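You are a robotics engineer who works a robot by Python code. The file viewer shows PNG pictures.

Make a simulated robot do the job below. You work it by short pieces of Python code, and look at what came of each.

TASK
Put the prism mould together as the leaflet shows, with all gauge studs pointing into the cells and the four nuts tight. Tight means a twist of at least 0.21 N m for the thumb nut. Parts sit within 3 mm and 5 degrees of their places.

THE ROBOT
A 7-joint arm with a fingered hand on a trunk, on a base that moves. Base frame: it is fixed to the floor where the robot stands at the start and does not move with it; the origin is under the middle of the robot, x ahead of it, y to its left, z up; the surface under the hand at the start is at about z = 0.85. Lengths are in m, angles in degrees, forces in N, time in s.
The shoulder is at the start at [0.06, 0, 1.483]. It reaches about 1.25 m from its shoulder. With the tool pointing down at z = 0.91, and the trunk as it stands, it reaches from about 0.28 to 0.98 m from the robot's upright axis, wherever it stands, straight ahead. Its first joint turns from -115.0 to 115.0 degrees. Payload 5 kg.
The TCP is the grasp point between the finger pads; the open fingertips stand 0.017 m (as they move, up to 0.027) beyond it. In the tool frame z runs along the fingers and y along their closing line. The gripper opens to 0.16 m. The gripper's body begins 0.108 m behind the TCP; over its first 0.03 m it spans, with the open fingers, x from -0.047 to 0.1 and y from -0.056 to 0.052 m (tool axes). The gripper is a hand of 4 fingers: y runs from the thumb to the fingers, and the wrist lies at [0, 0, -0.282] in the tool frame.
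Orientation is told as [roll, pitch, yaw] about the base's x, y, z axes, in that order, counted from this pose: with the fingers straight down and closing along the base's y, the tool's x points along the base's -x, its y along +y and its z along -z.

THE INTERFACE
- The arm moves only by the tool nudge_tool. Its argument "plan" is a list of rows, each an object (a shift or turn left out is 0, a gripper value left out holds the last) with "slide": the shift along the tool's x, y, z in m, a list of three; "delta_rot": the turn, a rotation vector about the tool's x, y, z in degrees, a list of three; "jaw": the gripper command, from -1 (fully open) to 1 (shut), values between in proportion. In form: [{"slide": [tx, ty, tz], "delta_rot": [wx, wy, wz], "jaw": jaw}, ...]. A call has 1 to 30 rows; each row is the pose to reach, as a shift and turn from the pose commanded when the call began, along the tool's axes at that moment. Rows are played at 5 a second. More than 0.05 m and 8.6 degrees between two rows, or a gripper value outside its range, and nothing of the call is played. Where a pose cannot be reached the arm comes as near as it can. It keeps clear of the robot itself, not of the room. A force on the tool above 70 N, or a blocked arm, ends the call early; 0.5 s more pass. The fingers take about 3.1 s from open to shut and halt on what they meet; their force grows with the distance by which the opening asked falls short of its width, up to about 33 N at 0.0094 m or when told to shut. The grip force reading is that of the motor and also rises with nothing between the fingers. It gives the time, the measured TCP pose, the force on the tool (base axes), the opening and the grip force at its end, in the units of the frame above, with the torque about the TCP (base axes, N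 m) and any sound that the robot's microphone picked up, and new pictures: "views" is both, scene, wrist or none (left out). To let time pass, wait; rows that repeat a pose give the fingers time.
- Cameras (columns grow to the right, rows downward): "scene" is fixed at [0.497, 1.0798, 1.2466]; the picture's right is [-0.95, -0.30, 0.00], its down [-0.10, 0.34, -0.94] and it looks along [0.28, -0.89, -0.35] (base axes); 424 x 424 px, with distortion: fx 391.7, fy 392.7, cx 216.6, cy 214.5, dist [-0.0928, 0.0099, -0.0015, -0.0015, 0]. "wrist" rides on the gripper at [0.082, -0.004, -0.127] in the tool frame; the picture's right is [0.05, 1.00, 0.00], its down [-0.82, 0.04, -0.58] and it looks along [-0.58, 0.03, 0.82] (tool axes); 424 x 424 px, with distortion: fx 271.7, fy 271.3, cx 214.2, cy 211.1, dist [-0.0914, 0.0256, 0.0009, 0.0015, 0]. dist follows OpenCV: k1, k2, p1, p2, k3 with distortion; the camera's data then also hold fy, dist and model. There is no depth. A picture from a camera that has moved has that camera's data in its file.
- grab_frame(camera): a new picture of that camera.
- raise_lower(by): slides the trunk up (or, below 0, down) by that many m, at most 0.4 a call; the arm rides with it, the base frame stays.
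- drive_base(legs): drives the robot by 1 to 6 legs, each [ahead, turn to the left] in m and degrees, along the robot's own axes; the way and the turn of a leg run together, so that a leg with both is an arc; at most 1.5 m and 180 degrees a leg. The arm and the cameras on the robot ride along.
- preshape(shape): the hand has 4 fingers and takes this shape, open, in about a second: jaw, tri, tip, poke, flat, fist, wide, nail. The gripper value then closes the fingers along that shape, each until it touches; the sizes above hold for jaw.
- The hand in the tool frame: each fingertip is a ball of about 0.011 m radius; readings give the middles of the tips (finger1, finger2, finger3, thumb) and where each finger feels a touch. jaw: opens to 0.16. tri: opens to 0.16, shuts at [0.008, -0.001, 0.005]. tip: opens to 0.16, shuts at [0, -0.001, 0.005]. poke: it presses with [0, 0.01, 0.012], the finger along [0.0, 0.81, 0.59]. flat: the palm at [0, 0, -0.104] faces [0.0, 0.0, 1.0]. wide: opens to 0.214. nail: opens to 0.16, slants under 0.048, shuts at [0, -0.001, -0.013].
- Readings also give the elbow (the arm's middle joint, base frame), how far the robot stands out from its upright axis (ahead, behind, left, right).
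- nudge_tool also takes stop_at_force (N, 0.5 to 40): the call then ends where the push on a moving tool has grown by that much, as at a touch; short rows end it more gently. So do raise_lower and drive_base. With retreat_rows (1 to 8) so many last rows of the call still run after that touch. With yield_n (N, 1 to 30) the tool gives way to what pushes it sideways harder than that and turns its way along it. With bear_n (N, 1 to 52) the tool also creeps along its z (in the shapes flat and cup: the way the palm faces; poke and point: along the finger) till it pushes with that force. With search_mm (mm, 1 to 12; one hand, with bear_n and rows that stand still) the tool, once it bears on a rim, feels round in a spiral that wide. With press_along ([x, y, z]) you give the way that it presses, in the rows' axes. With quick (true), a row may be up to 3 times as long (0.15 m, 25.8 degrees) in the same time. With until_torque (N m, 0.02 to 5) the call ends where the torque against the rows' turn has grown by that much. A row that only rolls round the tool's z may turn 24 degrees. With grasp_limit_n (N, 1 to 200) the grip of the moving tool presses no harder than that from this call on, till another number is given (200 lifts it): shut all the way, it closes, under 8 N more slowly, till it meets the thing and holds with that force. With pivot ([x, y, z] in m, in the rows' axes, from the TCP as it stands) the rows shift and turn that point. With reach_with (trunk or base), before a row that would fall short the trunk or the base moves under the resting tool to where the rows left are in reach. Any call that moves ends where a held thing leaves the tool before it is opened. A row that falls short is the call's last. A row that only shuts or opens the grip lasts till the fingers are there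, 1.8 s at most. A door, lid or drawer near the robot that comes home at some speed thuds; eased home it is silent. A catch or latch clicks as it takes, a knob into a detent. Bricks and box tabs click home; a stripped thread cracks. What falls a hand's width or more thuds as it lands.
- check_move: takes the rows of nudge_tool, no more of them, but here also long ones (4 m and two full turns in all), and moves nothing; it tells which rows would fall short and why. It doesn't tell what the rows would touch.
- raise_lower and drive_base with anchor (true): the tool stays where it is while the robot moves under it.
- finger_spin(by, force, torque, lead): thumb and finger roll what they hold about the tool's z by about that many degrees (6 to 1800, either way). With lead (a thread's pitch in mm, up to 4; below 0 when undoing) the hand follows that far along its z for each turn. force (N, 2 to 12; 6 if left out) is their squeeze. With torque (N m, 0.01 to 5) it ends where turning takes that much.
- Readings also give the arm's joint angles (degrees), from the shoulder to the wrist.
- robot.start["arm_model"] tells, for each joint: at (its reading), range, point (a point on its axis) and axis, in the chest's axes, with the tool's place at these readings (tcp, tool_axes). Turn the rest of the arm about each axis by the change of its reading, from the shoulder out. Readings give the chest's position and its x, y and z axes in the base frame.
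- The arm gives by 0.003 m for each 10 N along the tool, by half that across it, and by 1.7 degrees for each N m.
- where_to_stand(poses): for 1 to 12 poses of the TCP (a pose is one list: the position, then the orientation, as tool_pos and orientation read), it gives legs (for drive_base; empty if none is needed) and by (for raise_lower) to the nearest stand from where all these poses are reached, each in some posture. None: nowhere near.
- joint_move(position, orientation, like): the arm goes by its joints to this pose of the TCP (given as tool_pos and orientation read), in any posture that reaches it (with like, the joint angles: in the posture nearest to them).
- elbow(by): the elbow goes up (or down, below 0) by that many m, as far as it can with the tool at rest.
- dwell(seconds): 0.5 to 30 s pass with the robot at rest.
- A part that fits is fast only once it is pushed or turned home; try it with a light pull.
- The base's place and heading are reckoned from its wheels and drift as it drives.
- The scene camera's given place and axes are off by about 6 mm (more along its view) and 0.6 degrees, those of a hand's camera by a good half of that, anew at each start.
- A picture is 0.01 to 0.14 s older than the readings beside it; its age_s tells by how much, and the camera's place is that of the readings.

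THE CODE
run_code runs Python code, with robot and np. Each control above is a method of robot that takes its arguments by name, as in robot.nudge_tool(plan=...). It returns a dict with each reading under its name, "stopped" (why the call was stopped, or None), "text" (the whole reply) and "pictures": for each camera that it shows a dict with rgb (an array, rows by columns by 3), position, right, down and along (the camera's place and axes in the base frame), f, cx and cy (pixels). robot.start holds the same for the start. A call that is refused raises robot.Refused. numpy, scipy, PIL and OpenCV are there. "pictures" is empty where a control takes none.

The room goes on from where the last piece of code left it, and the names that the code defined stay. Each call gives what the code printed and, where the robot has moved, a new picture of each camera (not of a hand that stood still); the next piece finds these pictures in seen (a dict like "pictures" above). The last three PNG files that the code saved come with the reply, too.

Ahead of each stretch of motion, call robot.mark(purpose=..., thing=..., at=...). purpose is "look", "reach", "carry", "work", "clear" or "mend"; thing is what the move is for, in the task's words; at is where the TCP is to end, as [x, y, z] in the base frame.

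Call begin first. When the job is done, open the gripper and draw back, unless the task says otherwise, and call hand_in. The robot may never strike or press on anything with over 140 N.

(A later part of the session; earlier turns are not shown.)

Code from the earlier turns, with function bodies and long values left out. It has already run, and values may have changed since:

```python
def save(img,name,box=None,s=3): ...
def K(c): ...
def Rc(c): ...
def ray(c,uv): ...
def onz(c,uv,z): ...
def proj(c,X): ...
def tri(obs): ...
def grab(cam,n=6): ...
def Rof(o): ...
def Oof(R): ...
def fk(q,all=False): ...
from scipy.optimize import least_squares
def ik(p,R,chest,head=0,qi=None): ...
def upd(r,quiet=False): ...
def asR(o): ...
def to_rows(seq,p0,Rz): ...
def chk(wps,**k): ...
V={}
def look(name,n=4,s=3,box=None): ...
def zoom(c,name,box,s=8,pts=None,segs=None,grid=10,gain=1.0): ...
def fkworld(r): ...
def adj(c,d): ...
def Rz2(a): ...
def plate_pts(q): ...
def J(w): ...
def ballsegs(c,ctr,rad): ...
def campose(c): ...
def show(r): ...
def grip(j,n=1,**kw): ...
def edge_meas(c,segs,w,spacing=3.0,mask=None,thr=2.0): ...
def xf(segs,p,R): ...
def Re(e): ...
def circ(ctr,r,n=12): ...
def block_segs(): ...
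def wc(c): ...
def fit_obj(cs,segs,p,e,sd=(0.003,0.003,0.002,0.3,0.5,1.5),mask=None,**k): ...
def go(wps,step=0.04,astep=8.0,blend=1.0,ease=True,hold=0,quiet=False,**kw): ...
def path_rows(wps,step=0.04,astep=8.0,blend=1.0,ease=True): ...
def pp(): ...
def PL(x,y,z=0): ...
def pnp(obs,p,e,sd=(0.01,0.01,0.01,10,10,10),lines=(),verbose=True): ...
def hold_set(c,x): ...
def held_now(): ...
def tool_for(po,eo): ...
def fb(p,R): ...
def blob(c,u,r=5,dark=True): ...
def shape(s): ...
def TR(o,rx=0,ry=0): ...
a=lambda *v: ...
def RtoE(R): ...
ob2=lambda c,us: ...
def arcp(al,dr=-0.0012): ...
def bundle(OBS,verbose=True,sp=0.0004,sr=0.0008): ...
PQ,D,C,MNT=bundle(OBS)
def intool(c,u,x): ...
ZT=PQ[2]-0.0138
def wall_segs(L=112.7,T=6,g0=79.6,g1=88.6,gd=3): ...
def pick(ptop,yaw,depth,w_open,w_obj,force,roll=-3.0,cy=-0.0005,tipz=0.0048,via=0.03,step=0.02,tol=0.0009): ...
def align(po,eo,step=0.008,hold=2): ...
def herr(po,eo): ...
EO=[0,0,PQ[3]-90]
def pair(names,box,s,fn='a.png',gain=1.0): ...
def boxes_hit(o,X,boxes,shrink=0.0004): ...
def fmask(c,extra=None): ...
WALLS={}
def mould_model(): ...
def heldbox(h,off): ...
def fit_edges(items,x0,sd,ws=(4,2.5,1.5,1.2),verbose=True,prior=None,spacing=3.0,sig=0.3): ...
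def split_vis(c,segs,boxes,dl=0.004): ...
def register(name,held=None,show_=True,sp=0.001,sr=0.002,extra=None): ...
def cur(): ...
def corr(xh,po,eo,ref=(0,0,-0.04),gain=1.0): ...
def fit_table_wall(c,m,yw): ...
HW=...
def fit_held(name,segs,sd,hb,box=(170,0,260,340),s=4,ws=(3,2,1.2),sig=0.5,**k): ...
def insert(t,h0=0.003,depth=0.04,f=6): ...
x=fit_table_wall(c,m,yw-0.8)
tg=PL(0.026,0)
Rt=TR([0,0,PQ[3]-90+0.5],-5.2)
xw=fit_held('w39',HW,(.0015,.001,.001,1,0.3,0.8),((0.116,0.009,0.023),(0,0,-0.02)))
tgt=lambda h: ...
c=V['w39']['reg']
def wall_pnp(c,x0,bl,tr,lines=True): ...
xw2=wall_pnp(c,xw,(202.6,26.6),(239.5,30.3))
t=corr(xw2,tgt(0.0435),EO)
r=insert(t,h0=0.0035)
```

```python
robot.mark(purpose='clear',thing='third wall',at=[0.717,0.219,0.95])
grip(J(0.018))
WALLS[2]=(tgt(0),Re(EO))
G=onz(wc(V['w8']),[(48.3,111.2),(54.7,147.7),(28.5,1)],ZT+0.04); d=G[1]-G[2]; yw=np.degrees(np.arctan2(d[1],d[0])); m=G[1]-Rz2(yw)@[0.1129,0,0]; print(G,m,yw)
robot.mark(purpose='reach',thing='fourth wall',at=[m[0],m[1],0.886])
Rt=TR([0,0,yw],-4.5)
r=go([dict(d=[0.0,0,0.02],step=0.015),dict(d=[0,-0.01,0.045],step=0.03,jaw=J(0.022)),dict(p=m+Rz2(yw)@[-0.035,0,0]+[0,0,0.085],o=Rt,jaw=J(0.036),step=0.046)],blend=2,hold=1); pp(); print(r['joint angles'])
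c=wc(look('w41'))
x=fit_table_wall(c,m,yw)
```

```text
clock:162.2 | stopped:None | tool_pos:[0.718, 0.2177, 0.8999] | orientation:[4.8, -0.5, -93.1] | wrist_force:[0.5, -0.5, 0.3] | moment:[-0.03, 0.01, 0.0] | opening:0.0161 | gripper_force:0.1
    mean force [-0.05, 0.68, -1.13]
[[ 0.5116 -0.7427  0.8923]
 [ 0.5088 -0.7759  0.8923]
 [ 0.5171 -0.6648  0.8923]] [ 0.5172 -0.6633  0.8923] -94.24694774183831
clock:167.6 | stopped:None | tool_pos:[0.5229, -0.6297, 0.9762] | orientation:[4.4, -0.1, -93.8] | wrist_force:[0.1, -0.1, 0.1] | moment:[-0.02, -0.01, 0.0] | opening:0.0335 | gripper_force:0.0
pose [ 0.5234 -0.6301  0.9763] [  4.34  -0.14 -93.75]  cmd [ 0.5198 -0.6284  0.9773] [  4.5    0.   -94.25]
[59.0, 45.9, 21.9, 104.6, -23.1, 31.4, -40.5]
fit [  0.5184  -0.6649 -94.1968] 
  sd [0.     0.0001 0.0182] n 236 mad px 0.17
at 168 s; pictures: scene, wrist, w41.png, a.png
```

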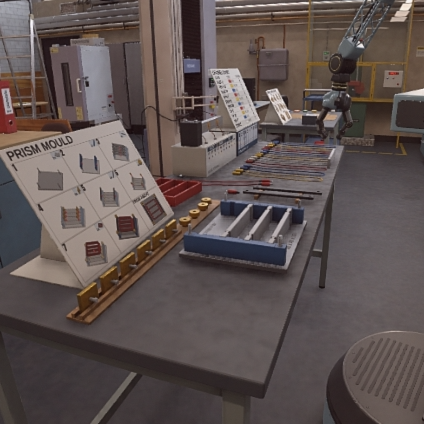

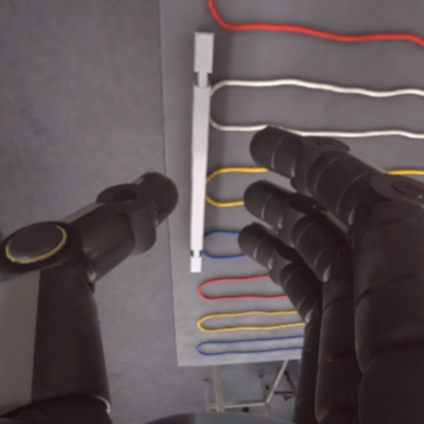

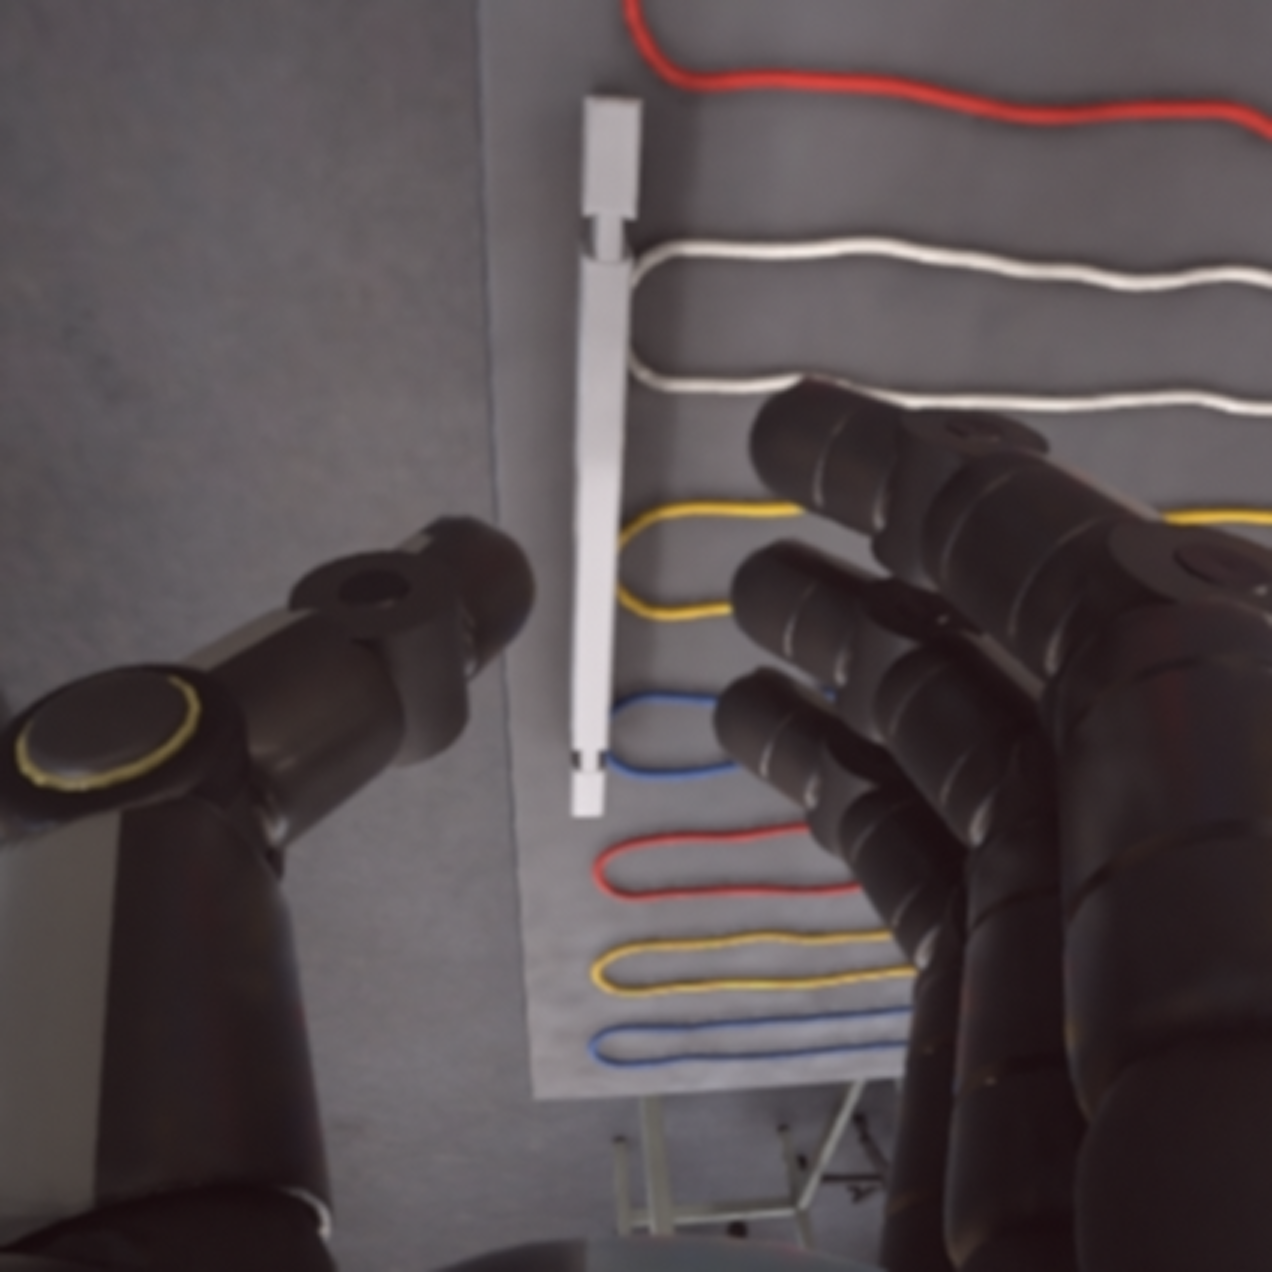

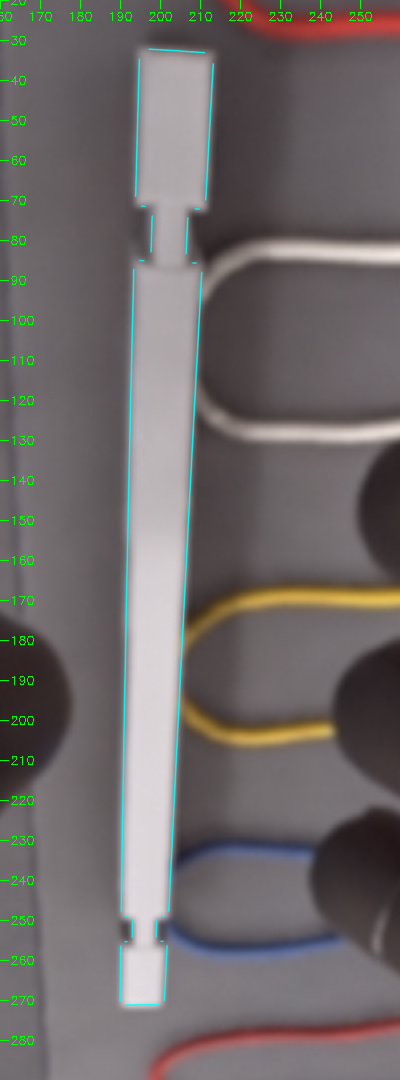

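```python
r=pick([x[0],x[1],ZT+0.04],x[2],0.0115,0.026,0.012,21,roll=-4.5,cy=-0.0002)
cA=look('w42')
tg=PL(0.078,0)
robot.mark(purpose='carry',thing='fourth wall',at=[tg[0],tg[1],0.90])
Rt=TR([0,0,PQ[3]-90+0.5],-5.0)
r=go([dict(d=[0.001,0,0.011],step=0.006),dict(p=[0.59,-0.62,0.915],step=0.022),dict(p=[0.72,-0.25,0.978],o=Rt,step=0.038),dict(p=[tg[0]-0.004,tg[1]-0.05,0.978],step=0.038),dict(p=[tg[0],tg[1],0.968],step=0.02),dict(d=[0,0,-0.020],step=0.008)],blend=2,hold=1); pp(); print(r['joint angles'])
c=wc(look('w43'))
xw=fit_held('w43',HW,(.0015,.001,.001,1,0.3,0.8),((0.116,0.009,0.023),(0,0,-0.02)))
pair(['w39','w43'],(190,0,250,50),10,'b.png')
```

```text
grasp error (tool, mm) [-0.4 -0.9  0.5] [  4.73   0.29 -94.35] [-0.1, -0.2, -0.5]
clock:171.6 | stopped:None | tool_pos:[0.5183, -0.665, 0.8858] | orientation:[4.8, 0.3, -94.4] | wrist_force:[2.5, 1.4, 0.3] | moment:[0.06, -0.01, 0.0] | opening:0.0089 | gripper_force:20.7
    mean force [0.83, 0.12, 0.21]
    touch [[0.0309, 0.0062, 0.0051], [-0.0003, 0.0058, 0.0061], [-0.0296, 0.0064, 0.0045], [0.0002, -0.0061, 0.0039]]
after grip error [-0.1 -1.2 -0.3] [[0.03, 0.014, 0.0073], [-0.0004, 0.0139, 0.0059], [-0.0298, 0.0138, 0.0061], [-0.0002, -0.016, 0.0031]]
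clock:175.7 | stopped:None | tool_pos:[0.723, -0.2362, 0.9748] | orientation:[4.7, 0.2, -93.0] | wrist_force:[0.2, 0.0, -8.4] | moment:[0.02, 0.02, 0.03] | opening:0.0089 | gripper_force:21.4
    touch [[0.0295, 0.006, 0.0047], [0.0006, 0.0054, 0.0051], [-0.0302, 0.0059, 0.0054], [-0.0011, -0.0058, 0.0046]]
clock:179.7 | stopped:None | tool_pos:[0.7682, 0.2167, 0.9487] | orientation:[5.0, 0.0, -92.9] | wrist_force:[-0.3, 0.1, -7.7] | moment:[0.0, 0.02, 0.02] | opening:0.0081 | gripper_force:21.4
    touch [[0.0301, 0.0052, 0.0049], [-0.0006, 0.0059, 0.0047], [-0.0301, 0.0059, 0.0047], [-0.0004, -0.0062, 0.0052]]
pose [0.769  0.2165 0.948 ] [  4.98  -0.03 -92.97]  cmd [0.7691 0.2171 0.948 ] [  5.    -0.   -93.25]
[-45.0, 43.2, 1.6, 112.5, -10.1, 20.2, 38.1]
register w43 shift mm (mould axes) [ 0.6   0.73 -0.73] rot deg [-0.    0.07 -0.03] n 388 mad 0.28
fit [  0.7694   0.2167   0.9548   0.3802  -0.0025 -93.3262] 
  sd [0.0001 0.0001 0.0003 0.0859 0.1718 0.0303] n 243 mad px 0.17
at 180 s; pictures: scene, wrist, reg.png, held.png, b.png
```

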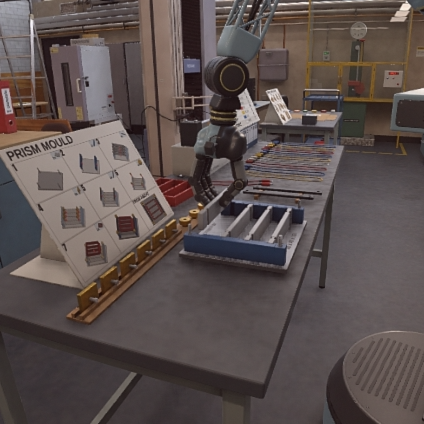

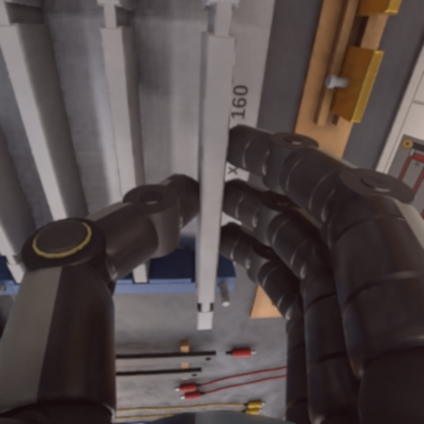

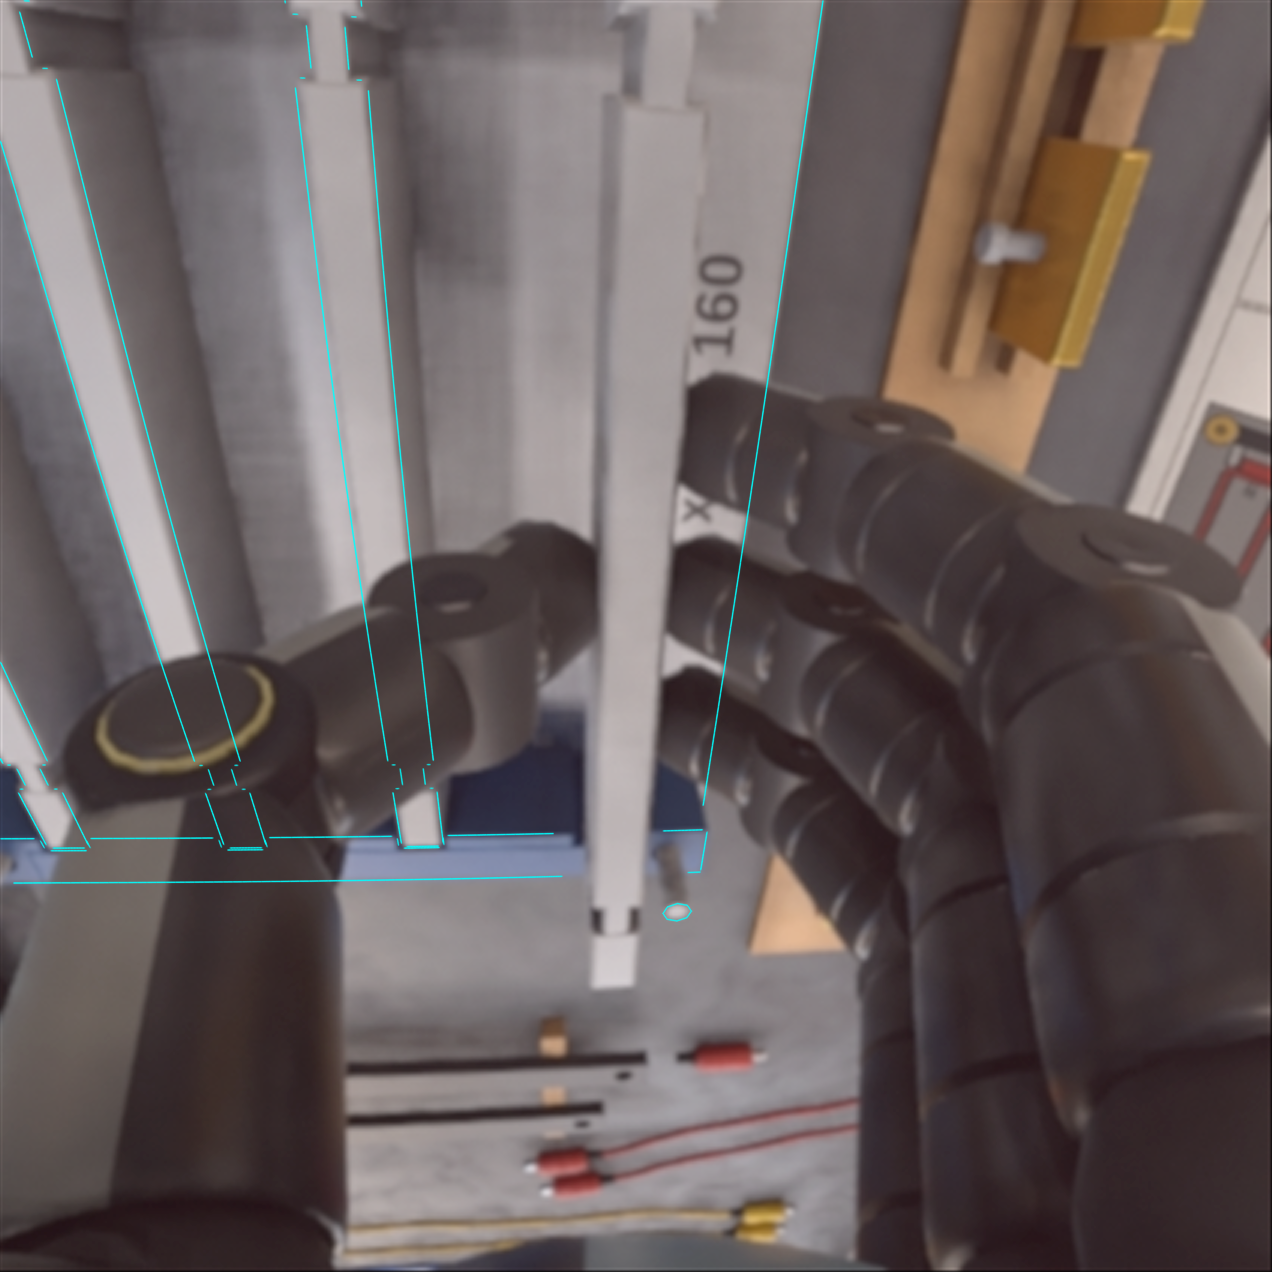

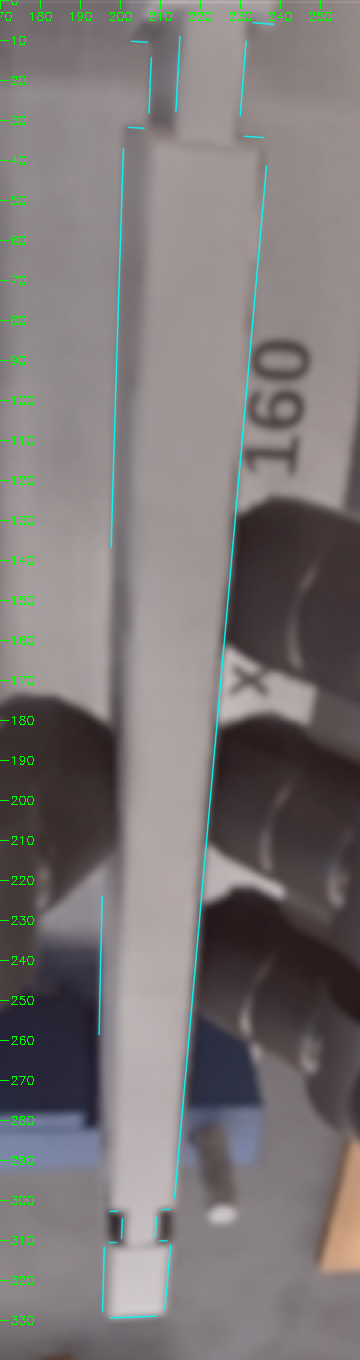

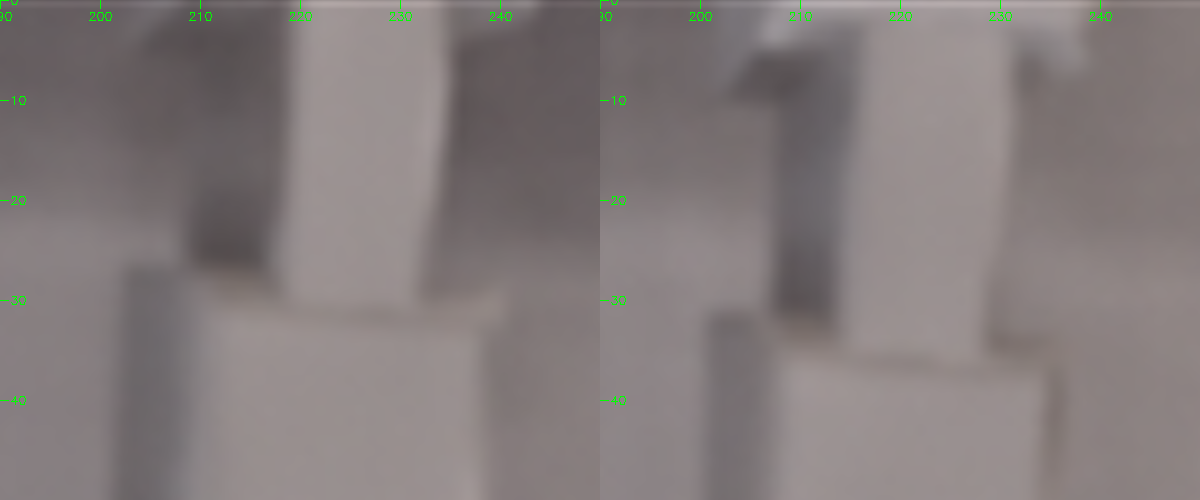

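```python
c=V['w43']['reg']; xw2=wall_pnp(c,xw,(200.6,31.1),(236.3,34.6))
tgt=lambda h:PL(0.0778,-0.0002,0.04+h)
t=corr(xw2,tgt(0.0435),EO); r=insert(t,h0=0.0035); print(tgt(0))
cS=look('w44')
```

```text
pnp [  0.7692   0.2167   0.9553   0.5554   0.2912 -93.2141] 
  sd [0.0001 0.0001 0.0003 0.1814 0.1916 0.0599] 
  res [-0.0, 0.2, 0.4, -0.1, -0.0, 0.2, 0.4, -0.1, -0.0, 0.1, -0.0, 0.1, 0.1, -0.1, 0.1, -0.1, -0.3, -0.1, 0.1, -0.4, -0.3, -0.0]
correction mm [-0.7 -0.  -5.7] deg [-0.26  0.57 -0.53]
clock:183.3 | stopped:stopped in row 16: the force on the tool changed by as much as was asked; the commanded pose now lies on the row's line, as far along as the tool got | tool_pos:[0.7688, 0.2171, 0.9004] | orientation:[4.3, -0.1, -93.5] | wrist_force:[0.5, -0.5, -6.6] | moment:[0.03, 0.04, -0.03] | opening:0.008 | gripper_force:21.2
    touch [[0.0299, 0.0057, 0.0048], [0.0002, 0.0057, 0.0054], [-0.0303, 0.0061, 0.0045], [-0.0001, -0.0057, 0.0057]]
    stopped in row 16 the force on the tool changed by as much as was asked; the commanded pose now lies on the row's line, as far along as the tool got
pose [0.7693 0.2169 0.8996] [  4.35  -0.14 -93.5 ]  cmd [0.7693 0.2169 0.8996] [  4.35  -0.14 -93.5 ]
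[0.7689 0.2169 0.9061]
at 183 s; pictures: scene, wrist, w44.png
```

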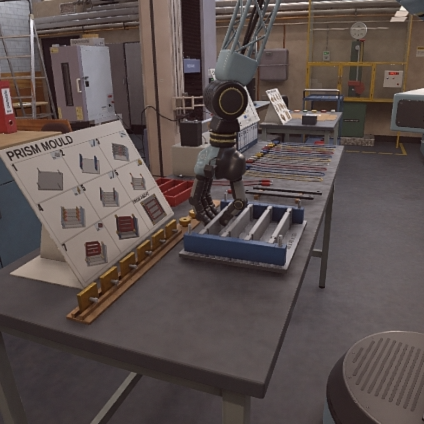

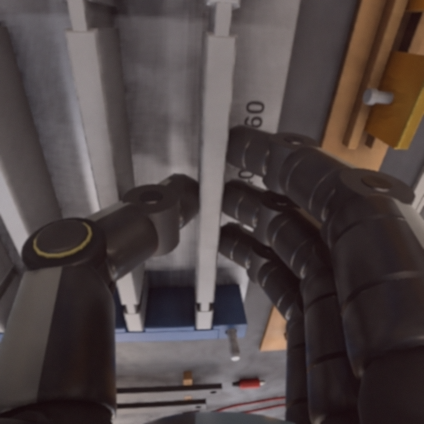

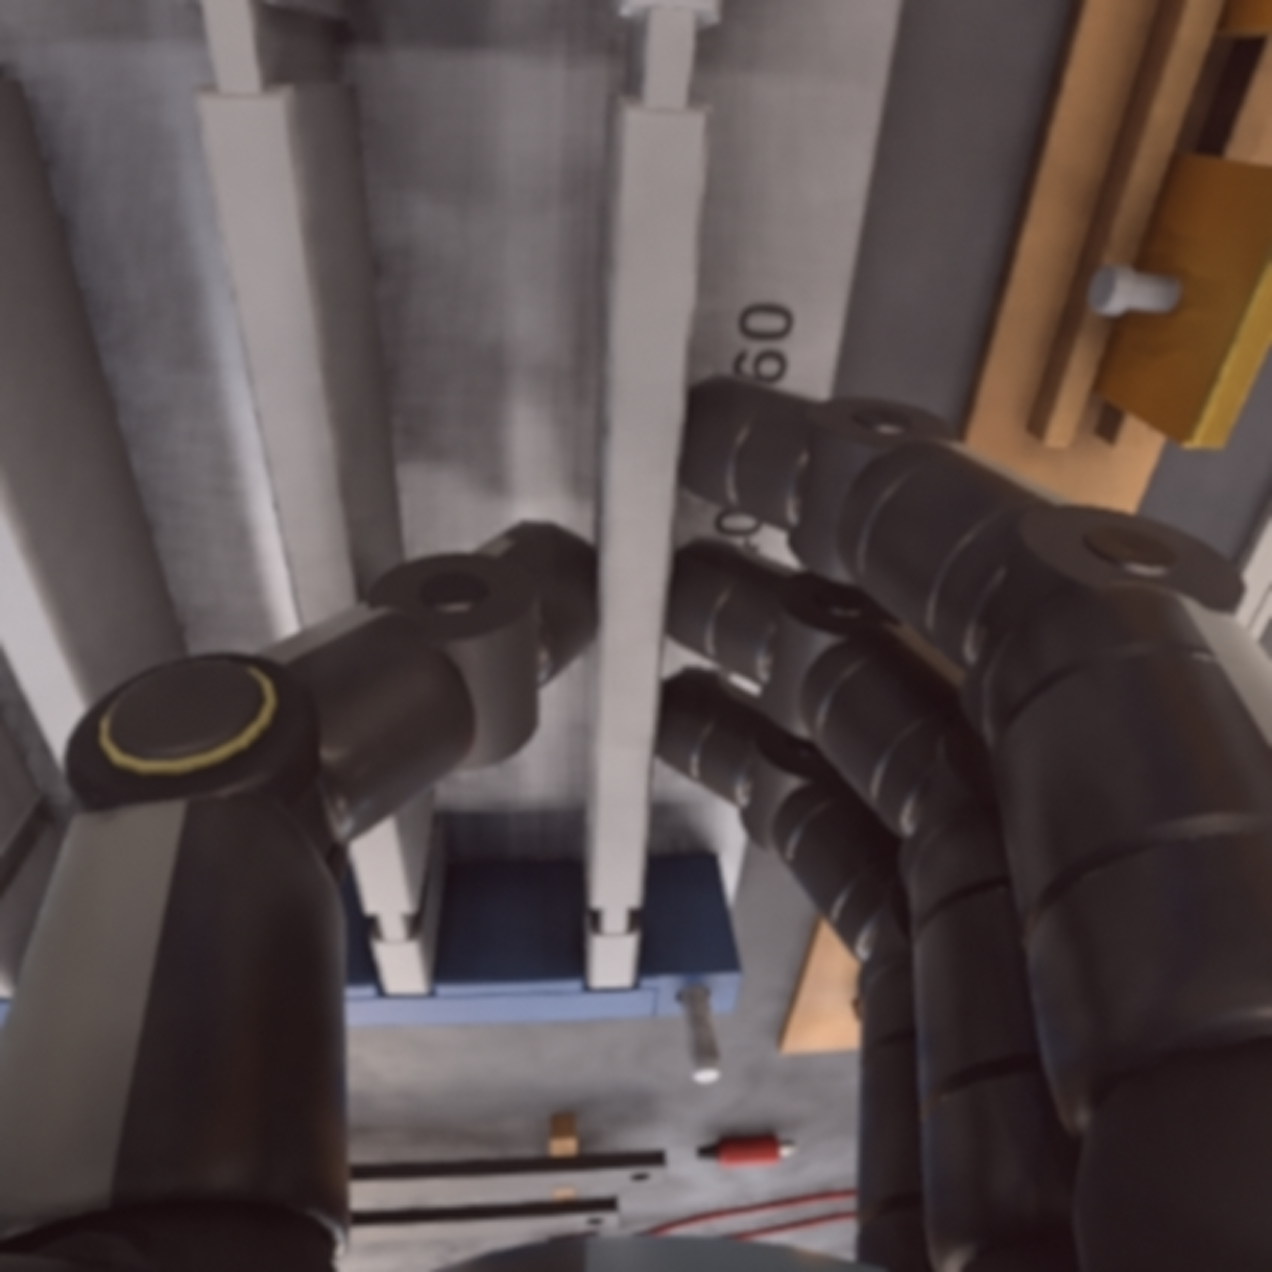

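```python
WALLS[3]=(tgt(0),Re(EO))
c44=register('w44',show_=False); c43=V['w43']['reg']
zoom(c43,'a.png',(305,0,400,135),9,gain=1.2); zoom(c44,'b.png',(335,35,424,160),9,gain=1.2)
zoom(wc(V['w34']),'c.png',(135,320,280,380),9,gain=1.2)
```

```text
register w44 shift mm (mould axes) [-0.32  0.94  0.5 ] rot deg [ 0.1  -0.1   0.02] n 550 mad 0.49
at 183 s; pictures: a.png, b.png, c.png
```

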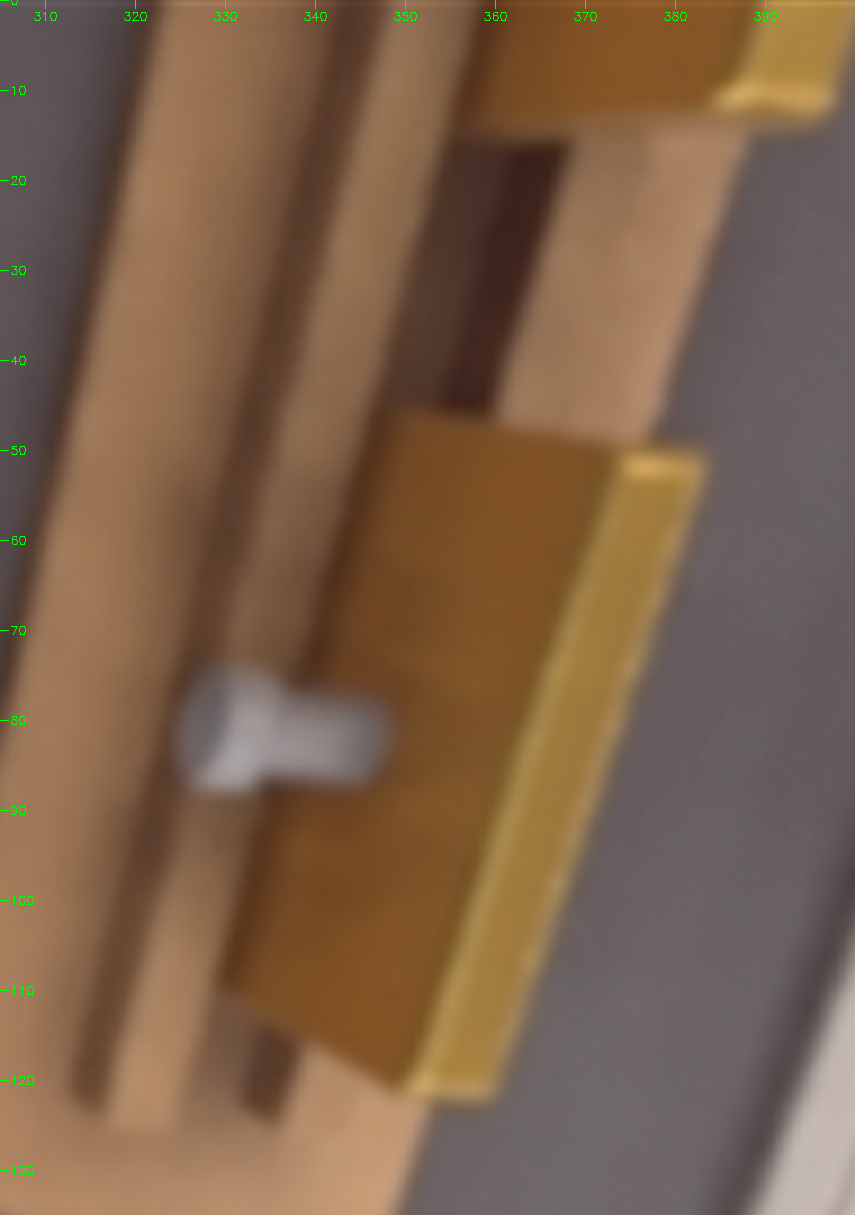

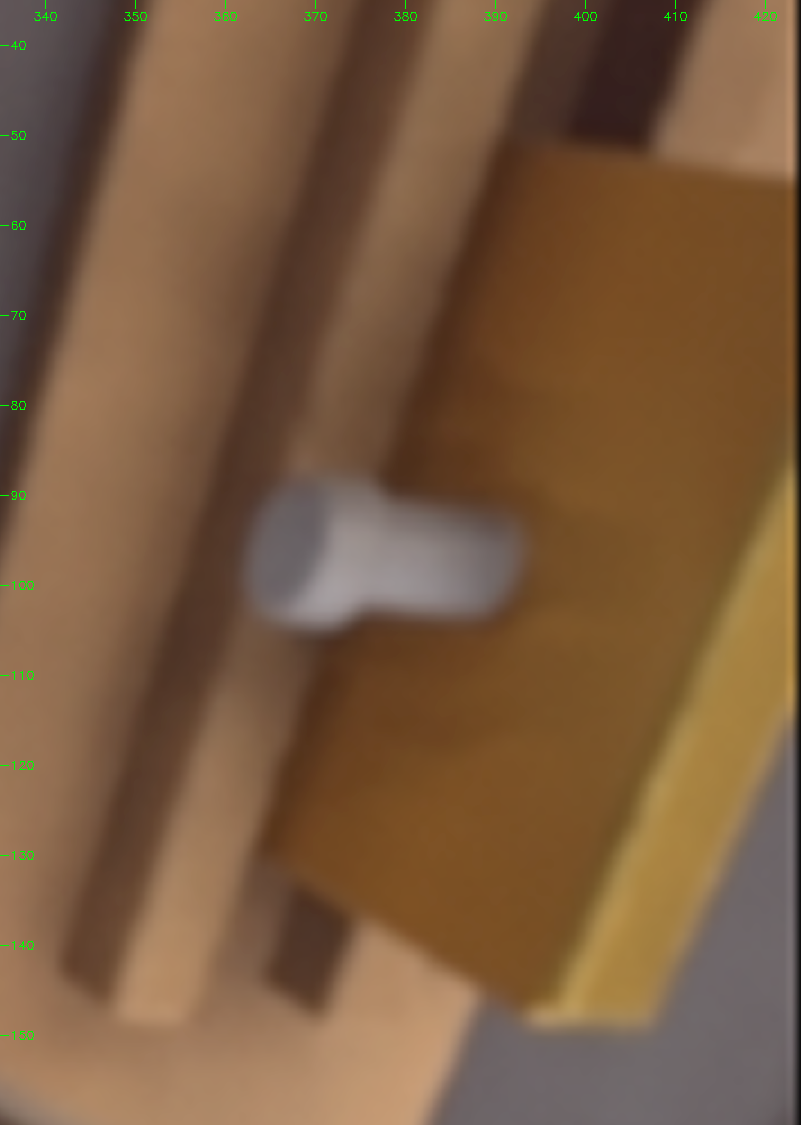

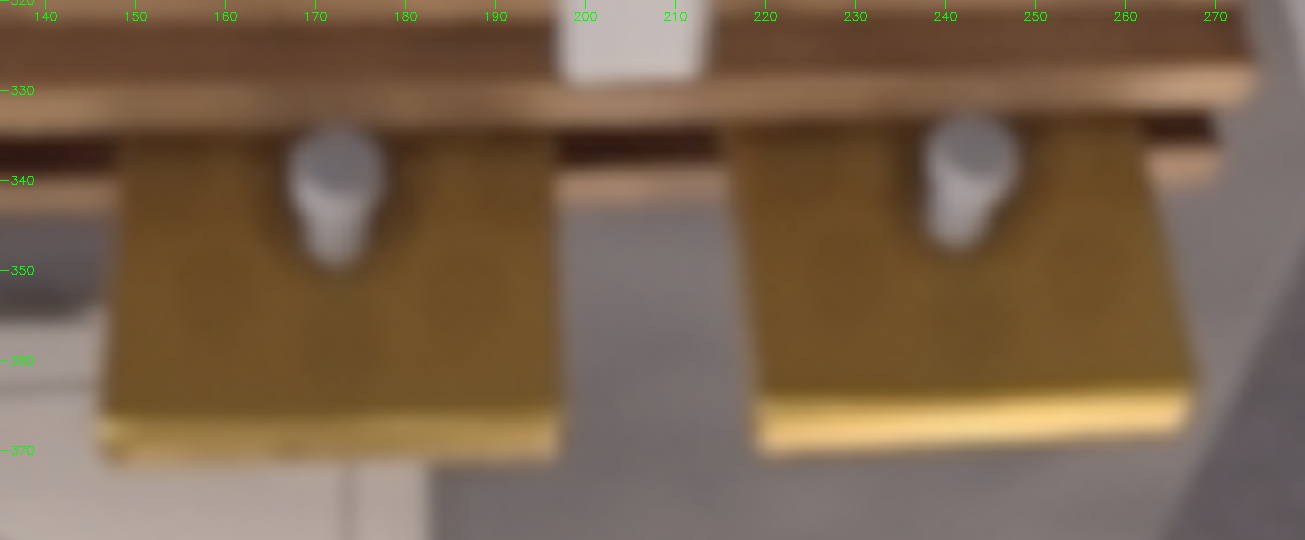

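```python
SC=dict(C['S']); SC['rgb']=grab('scene',10)['rgb']
zoom(SC,'s.png',(65,210,190,325),11,gain=1.2)
zoom(wc(V['w33']),'a.png',(90,260,260,320),8,gain=1.2)
zoom(C['w2'],'b.png',(225,245,345,285),11,gain=1.2)
```

```text
at 183 s; pictures: s.png, a.png, b.png
```

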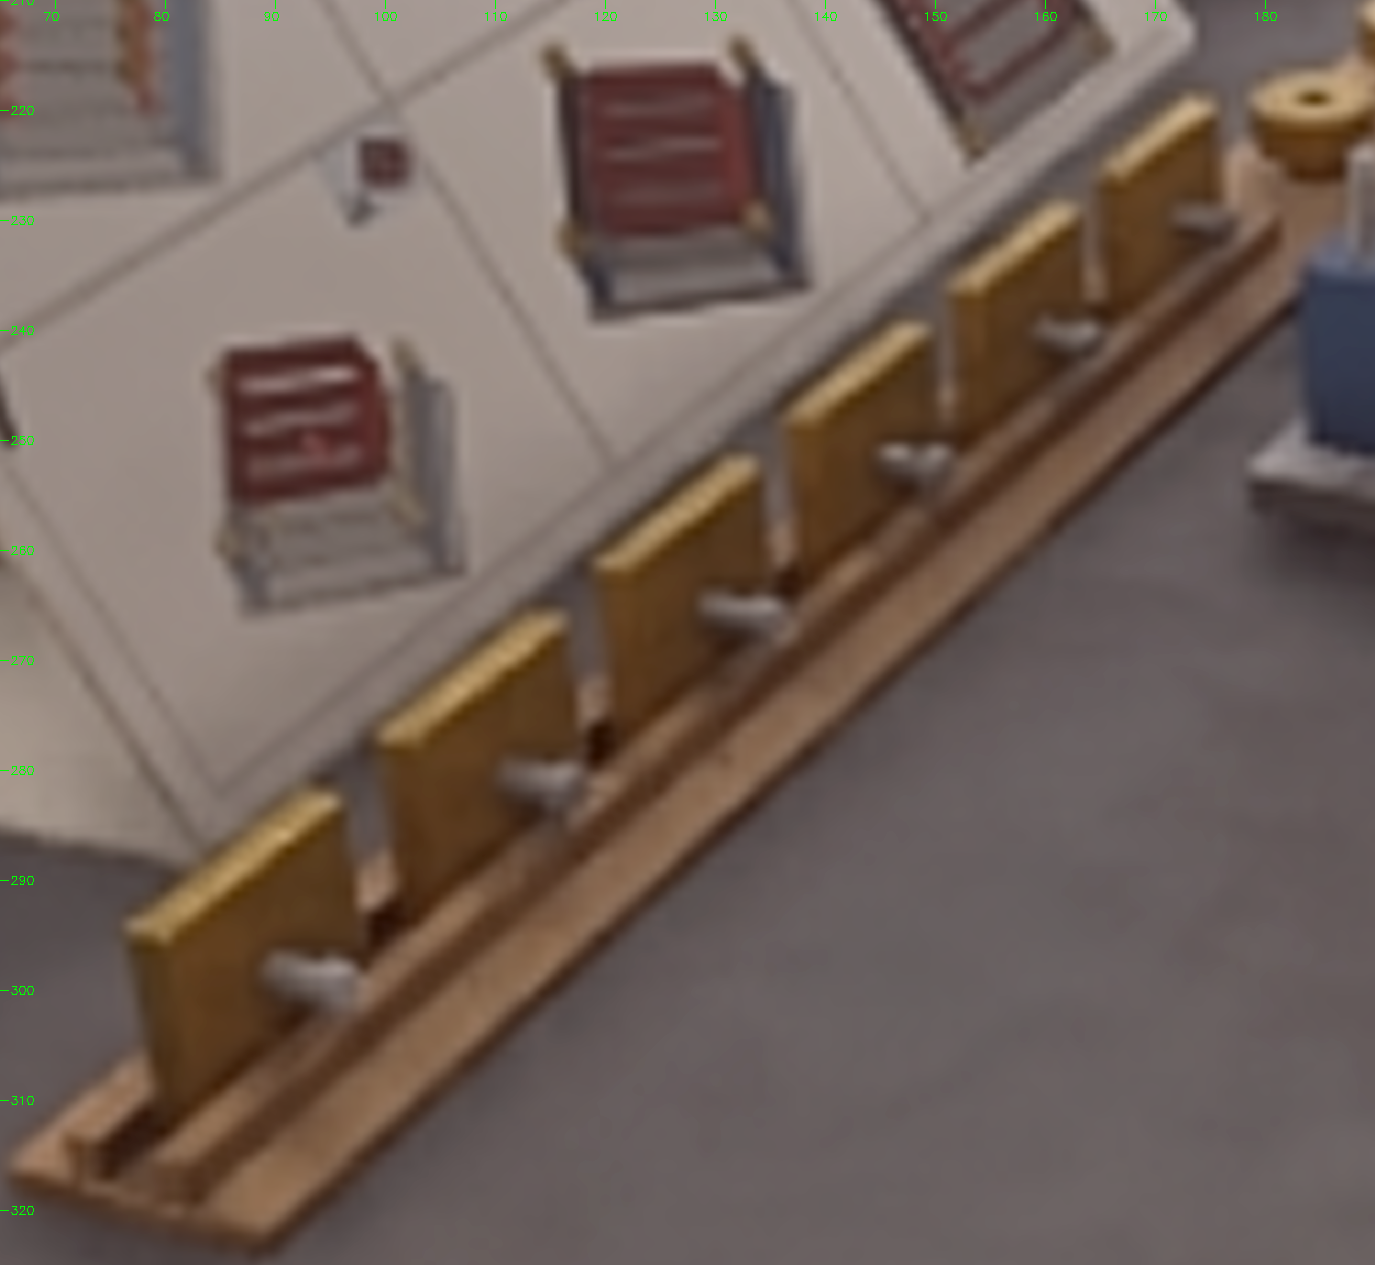

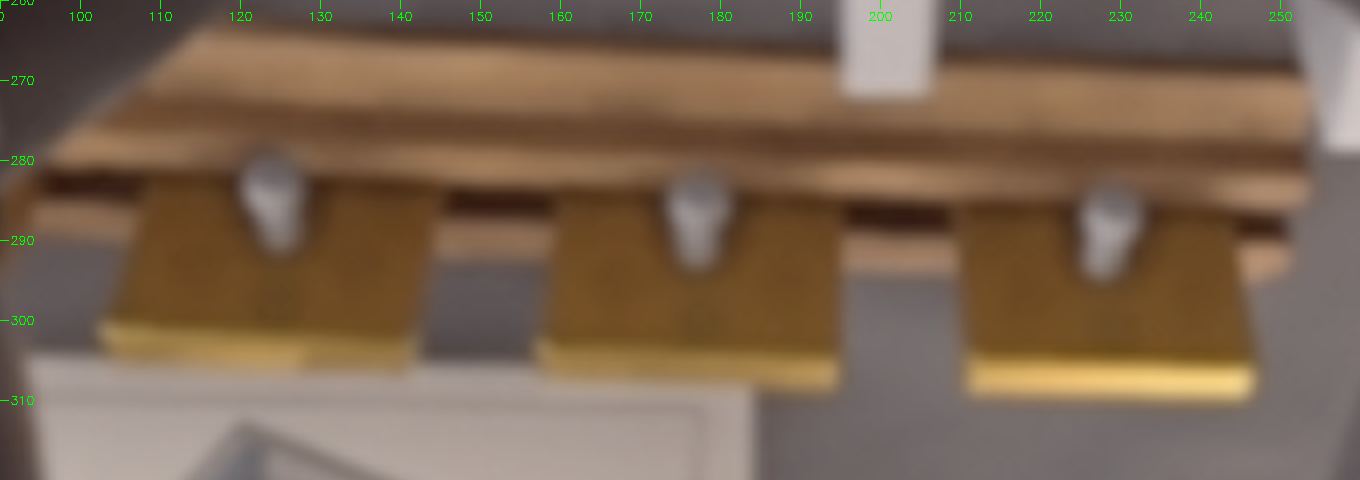

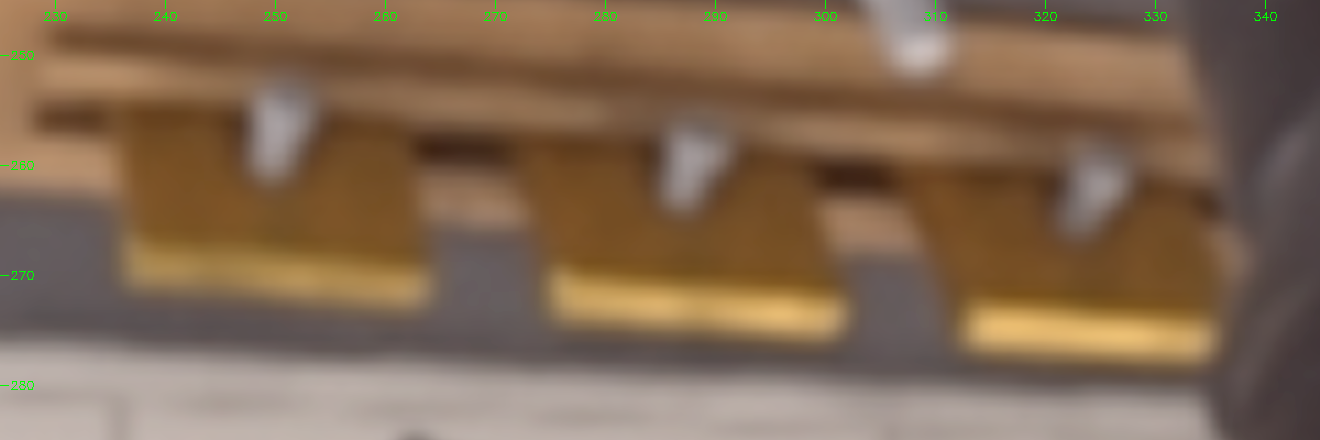

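```python
c33=wc(V['w33']);c34=wc(V['w34']);c2=C['w2']
PO={0:[(c43,'F+',(373,49.5)),(c43,'B+',(383.8,50.6)),(c43,'F-',(348.7,121.5)),(c43,'B-',(359.8,122.6)),(c43,'H',(327.3,80.7)),(c43,'S',(344.5,82.3)),(c44,'F-',(393.3,148.3)),(c44,'B-',(407.5,149)),(c44,'H',(366.7,96.8)),(c44,'S',(389,98)),
 (c2,'F-',(236.3,267.7)),(c2,'F+',(264.5,269.8)),(c2,'B-',(236.5,272)),(c2,'B+',(264,273.7)),(SC,'F+',(166.7,226.3)),(SC,'F-',(175.3,219.5)),(SC,'H',(176.3,230.3))],
1:[(c43,'F-',(384,12)),(c43,'B-',(397.3,13)),(c2,'F-',(274.8,269.7)),(c2,'F+',(302,272.2)),(c2,'B-',(275,274.5)),(c2,'B+',(301.5,276.2)),(SC,'F+',(153,236.5)),(SC,'F-',(163,228.8)),(SC,'H',(164,240.8))],
2:[(c2,'F-',(312.5,273)),(c2,'B-',(312.5,277.2)),(SC,'F+',(138,248.3)),(SC,'F-',(149.3,239.8)),(SC,'H',(150.3,252.3))],
3:[(c33,'F-',(102.5,300)),(c33,'F+',(142,302.2)),(c33,'B-',(103,304.8)),(c33,'H',(123.8,281.3)),(SC,'F+',(121,261.8)),(SC,'F-',(134,252)),(SC,'H',(135.3,265.7))],
4:[(c33,'F-',(157,302.5)),(c33,'F+',(195,304.3)),(c33,'B+',(194.5,308.8)),(c33,'H',(177.3,283.3)),(c34,'F-',(145.8,365.8)),(c34,'F+',(197.3,365.5)),(c34,'B-',(146.5,371.7)),(c34,'B+',(196.8,371)),(c34,'H',(172.7,337.8)),(SC,'F+',(101.5,278)),(SC,'F-',(116,266.3)),(SC,'H',(116.8,281.3))],
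5:[(c34,'F-',(218.7,364.5)),(c34,'F+',(268,363)),(c34,'B-',(219,370.5)),(c34,'B+',(266.3,367.8)),(c34,'H',(242.8,336.7)),(c33,'F-',(210.6,305)),(c33,'F+',(247,305.2)),(c33,'B-',(211,309.3)),(c33,'B+',(246,310)),(c33,'H',(229,285.3)),(SC,'F+',(79.3,295.8)),(SC,'F-',(95.7,282.7)),(SC,'B+',(76.6,294.6)),(SC,'H',(96.3,300))]}
def f(x):
    W,T,s,L,z=x[:5]; res=[(x[5:].reshape(-1,3)[:,2]+3.5)/2]
    M={'F+':(-T/2,W/2,0),'F-':(-T/2,-W/2,0),'B+':(T/2,W/2,0),'B-':(T/2,-W/2,0),'H':(-T/2-L,0,-s),'S':(-T/2,0,-s)}
    for k,q in enumerate(x[5:].reshape(-1,3)):
        for c_,n,u in PO[k]: res.append((proj(c_,np.r_[q[:2],z]+Rz2(q[2])@np.array(M[n])/1000)-u)/0.6)
    return np.concatenate(res)
s=least_squares(f,np.r_[45,8,20,15,0.898,np.ravel([[0.87+0.004*k,0.265+0.062*k,-3.5] for k in range(6)])],x_scale='jac',loss='soft_l1')
print(s.x[:5],np.sqrt((s.fun**2).mean())*0.6); SP=s.x[5:].reshape(-1,3); ZSP=s.x[4]; print(SP)
d43=np.linalg.norm(np.r_[SP[0,:2],ZSP-0.02]-c44['position']); print('head dia',17/271*(np.r_[SP[0,:2]-[0.018,0],ZSP-0.02]-c44['position'])@Rc(c44)[2],'shank',12.7/271*(np.r_[SP[0,:2]-[0.008,0],ZSP-0.02]-c44['position'])@Rc(c44)[2])
print('leaflet bottom',onz(c2,[(158.8,272.3)],ZT),onz(c33,[(184.3,308.5)],ZT))
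```

```text
[45.1815  8.4415 18.6597 13.9478  0.8964] 0.7801449199439687
[[ 0.8764  0.266  -3.7296]
 [ 0.8811  0.3304 -4.9955]
 [ 0.8865  0.3937 -3.3973]
 [ 0.8867  0.4551 -4.7043]
 [ 0.8945  0.519  -4.1742]
 [ 0.8986  0.5838 -2.8728]]
head dia 0.009164132542926168 shank 0.006877389503047768
leaflet bottom [0.9376 0.1053 0.8523] [0.9579 0.526  0.8523]
at 183 s; pictures: none, as the robot has not moved
```

```python
robot.mark(purpose='clear',thing='fourth wall',at=[0.769,0.217,0.945])
grip(J(0.018))
ZSP=0.897; k=0
robot.mark(purpose='reach',thing='stud plate 1',at=[SP[k,0],SP[k,1],0.898])
Rt=TR([0,0,-93.7],-5)
r=go([dict(d=[0.0,0,0.02],step=0.015),dict(d=[0.01,0,0.028],step=0.025,jaw=J(0.02)),dict(p=[SP[k,0]+0.001,SP[k,1]+0.005,0.937],o=Rt,jaw=J(0.024),step=0.03)],blend=2,hold=1); pp(); print(r['joint angles'],r['fingertips'])
c=wc(look('p0a'))
```

```text
clock:184.8 | stopped:None | tool_pos:[0.769, 0.2173, 0.9001] | orientation:[4.3, -0.1, -93.5] | wrist_force:[0.7, 0.6, -0.3] | moment:[-0.01, -0.02, 0.02] | opening:0.0171 | gripper_force:0.1
    mean force [-0.36, -0.16, -0.67]
clock:187.2 | stopped:None | tool_pos:[0.8769, 0.2713, 0.937] | orientation:[4.7, -0.1, -93.5] | wrist_force:[0.0, -0.3, -0.3] | moment:[0.02, -0.02, 0.03] | opening:0.023 | gripper_force:0.1
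pose [0.8774 0.2719 0.9376] [  4.74  -0.12 -93.52]  cmd [0.8774 0.271  0.937 ] [  5.    0.  -93.7]
[-44.7, 52.3, 2.7, 92.2, -8.6, 31.7, 36.5] [[0.0304, 0.0226, 0.0055], [-0.0006, 0.0229, 0.0059], [-0.0303, 0.0218, 0.0062], [-0.0006, -0.0254, 0.0039]]
at 187 s; pictures: scene, wrist, p0a.png
```

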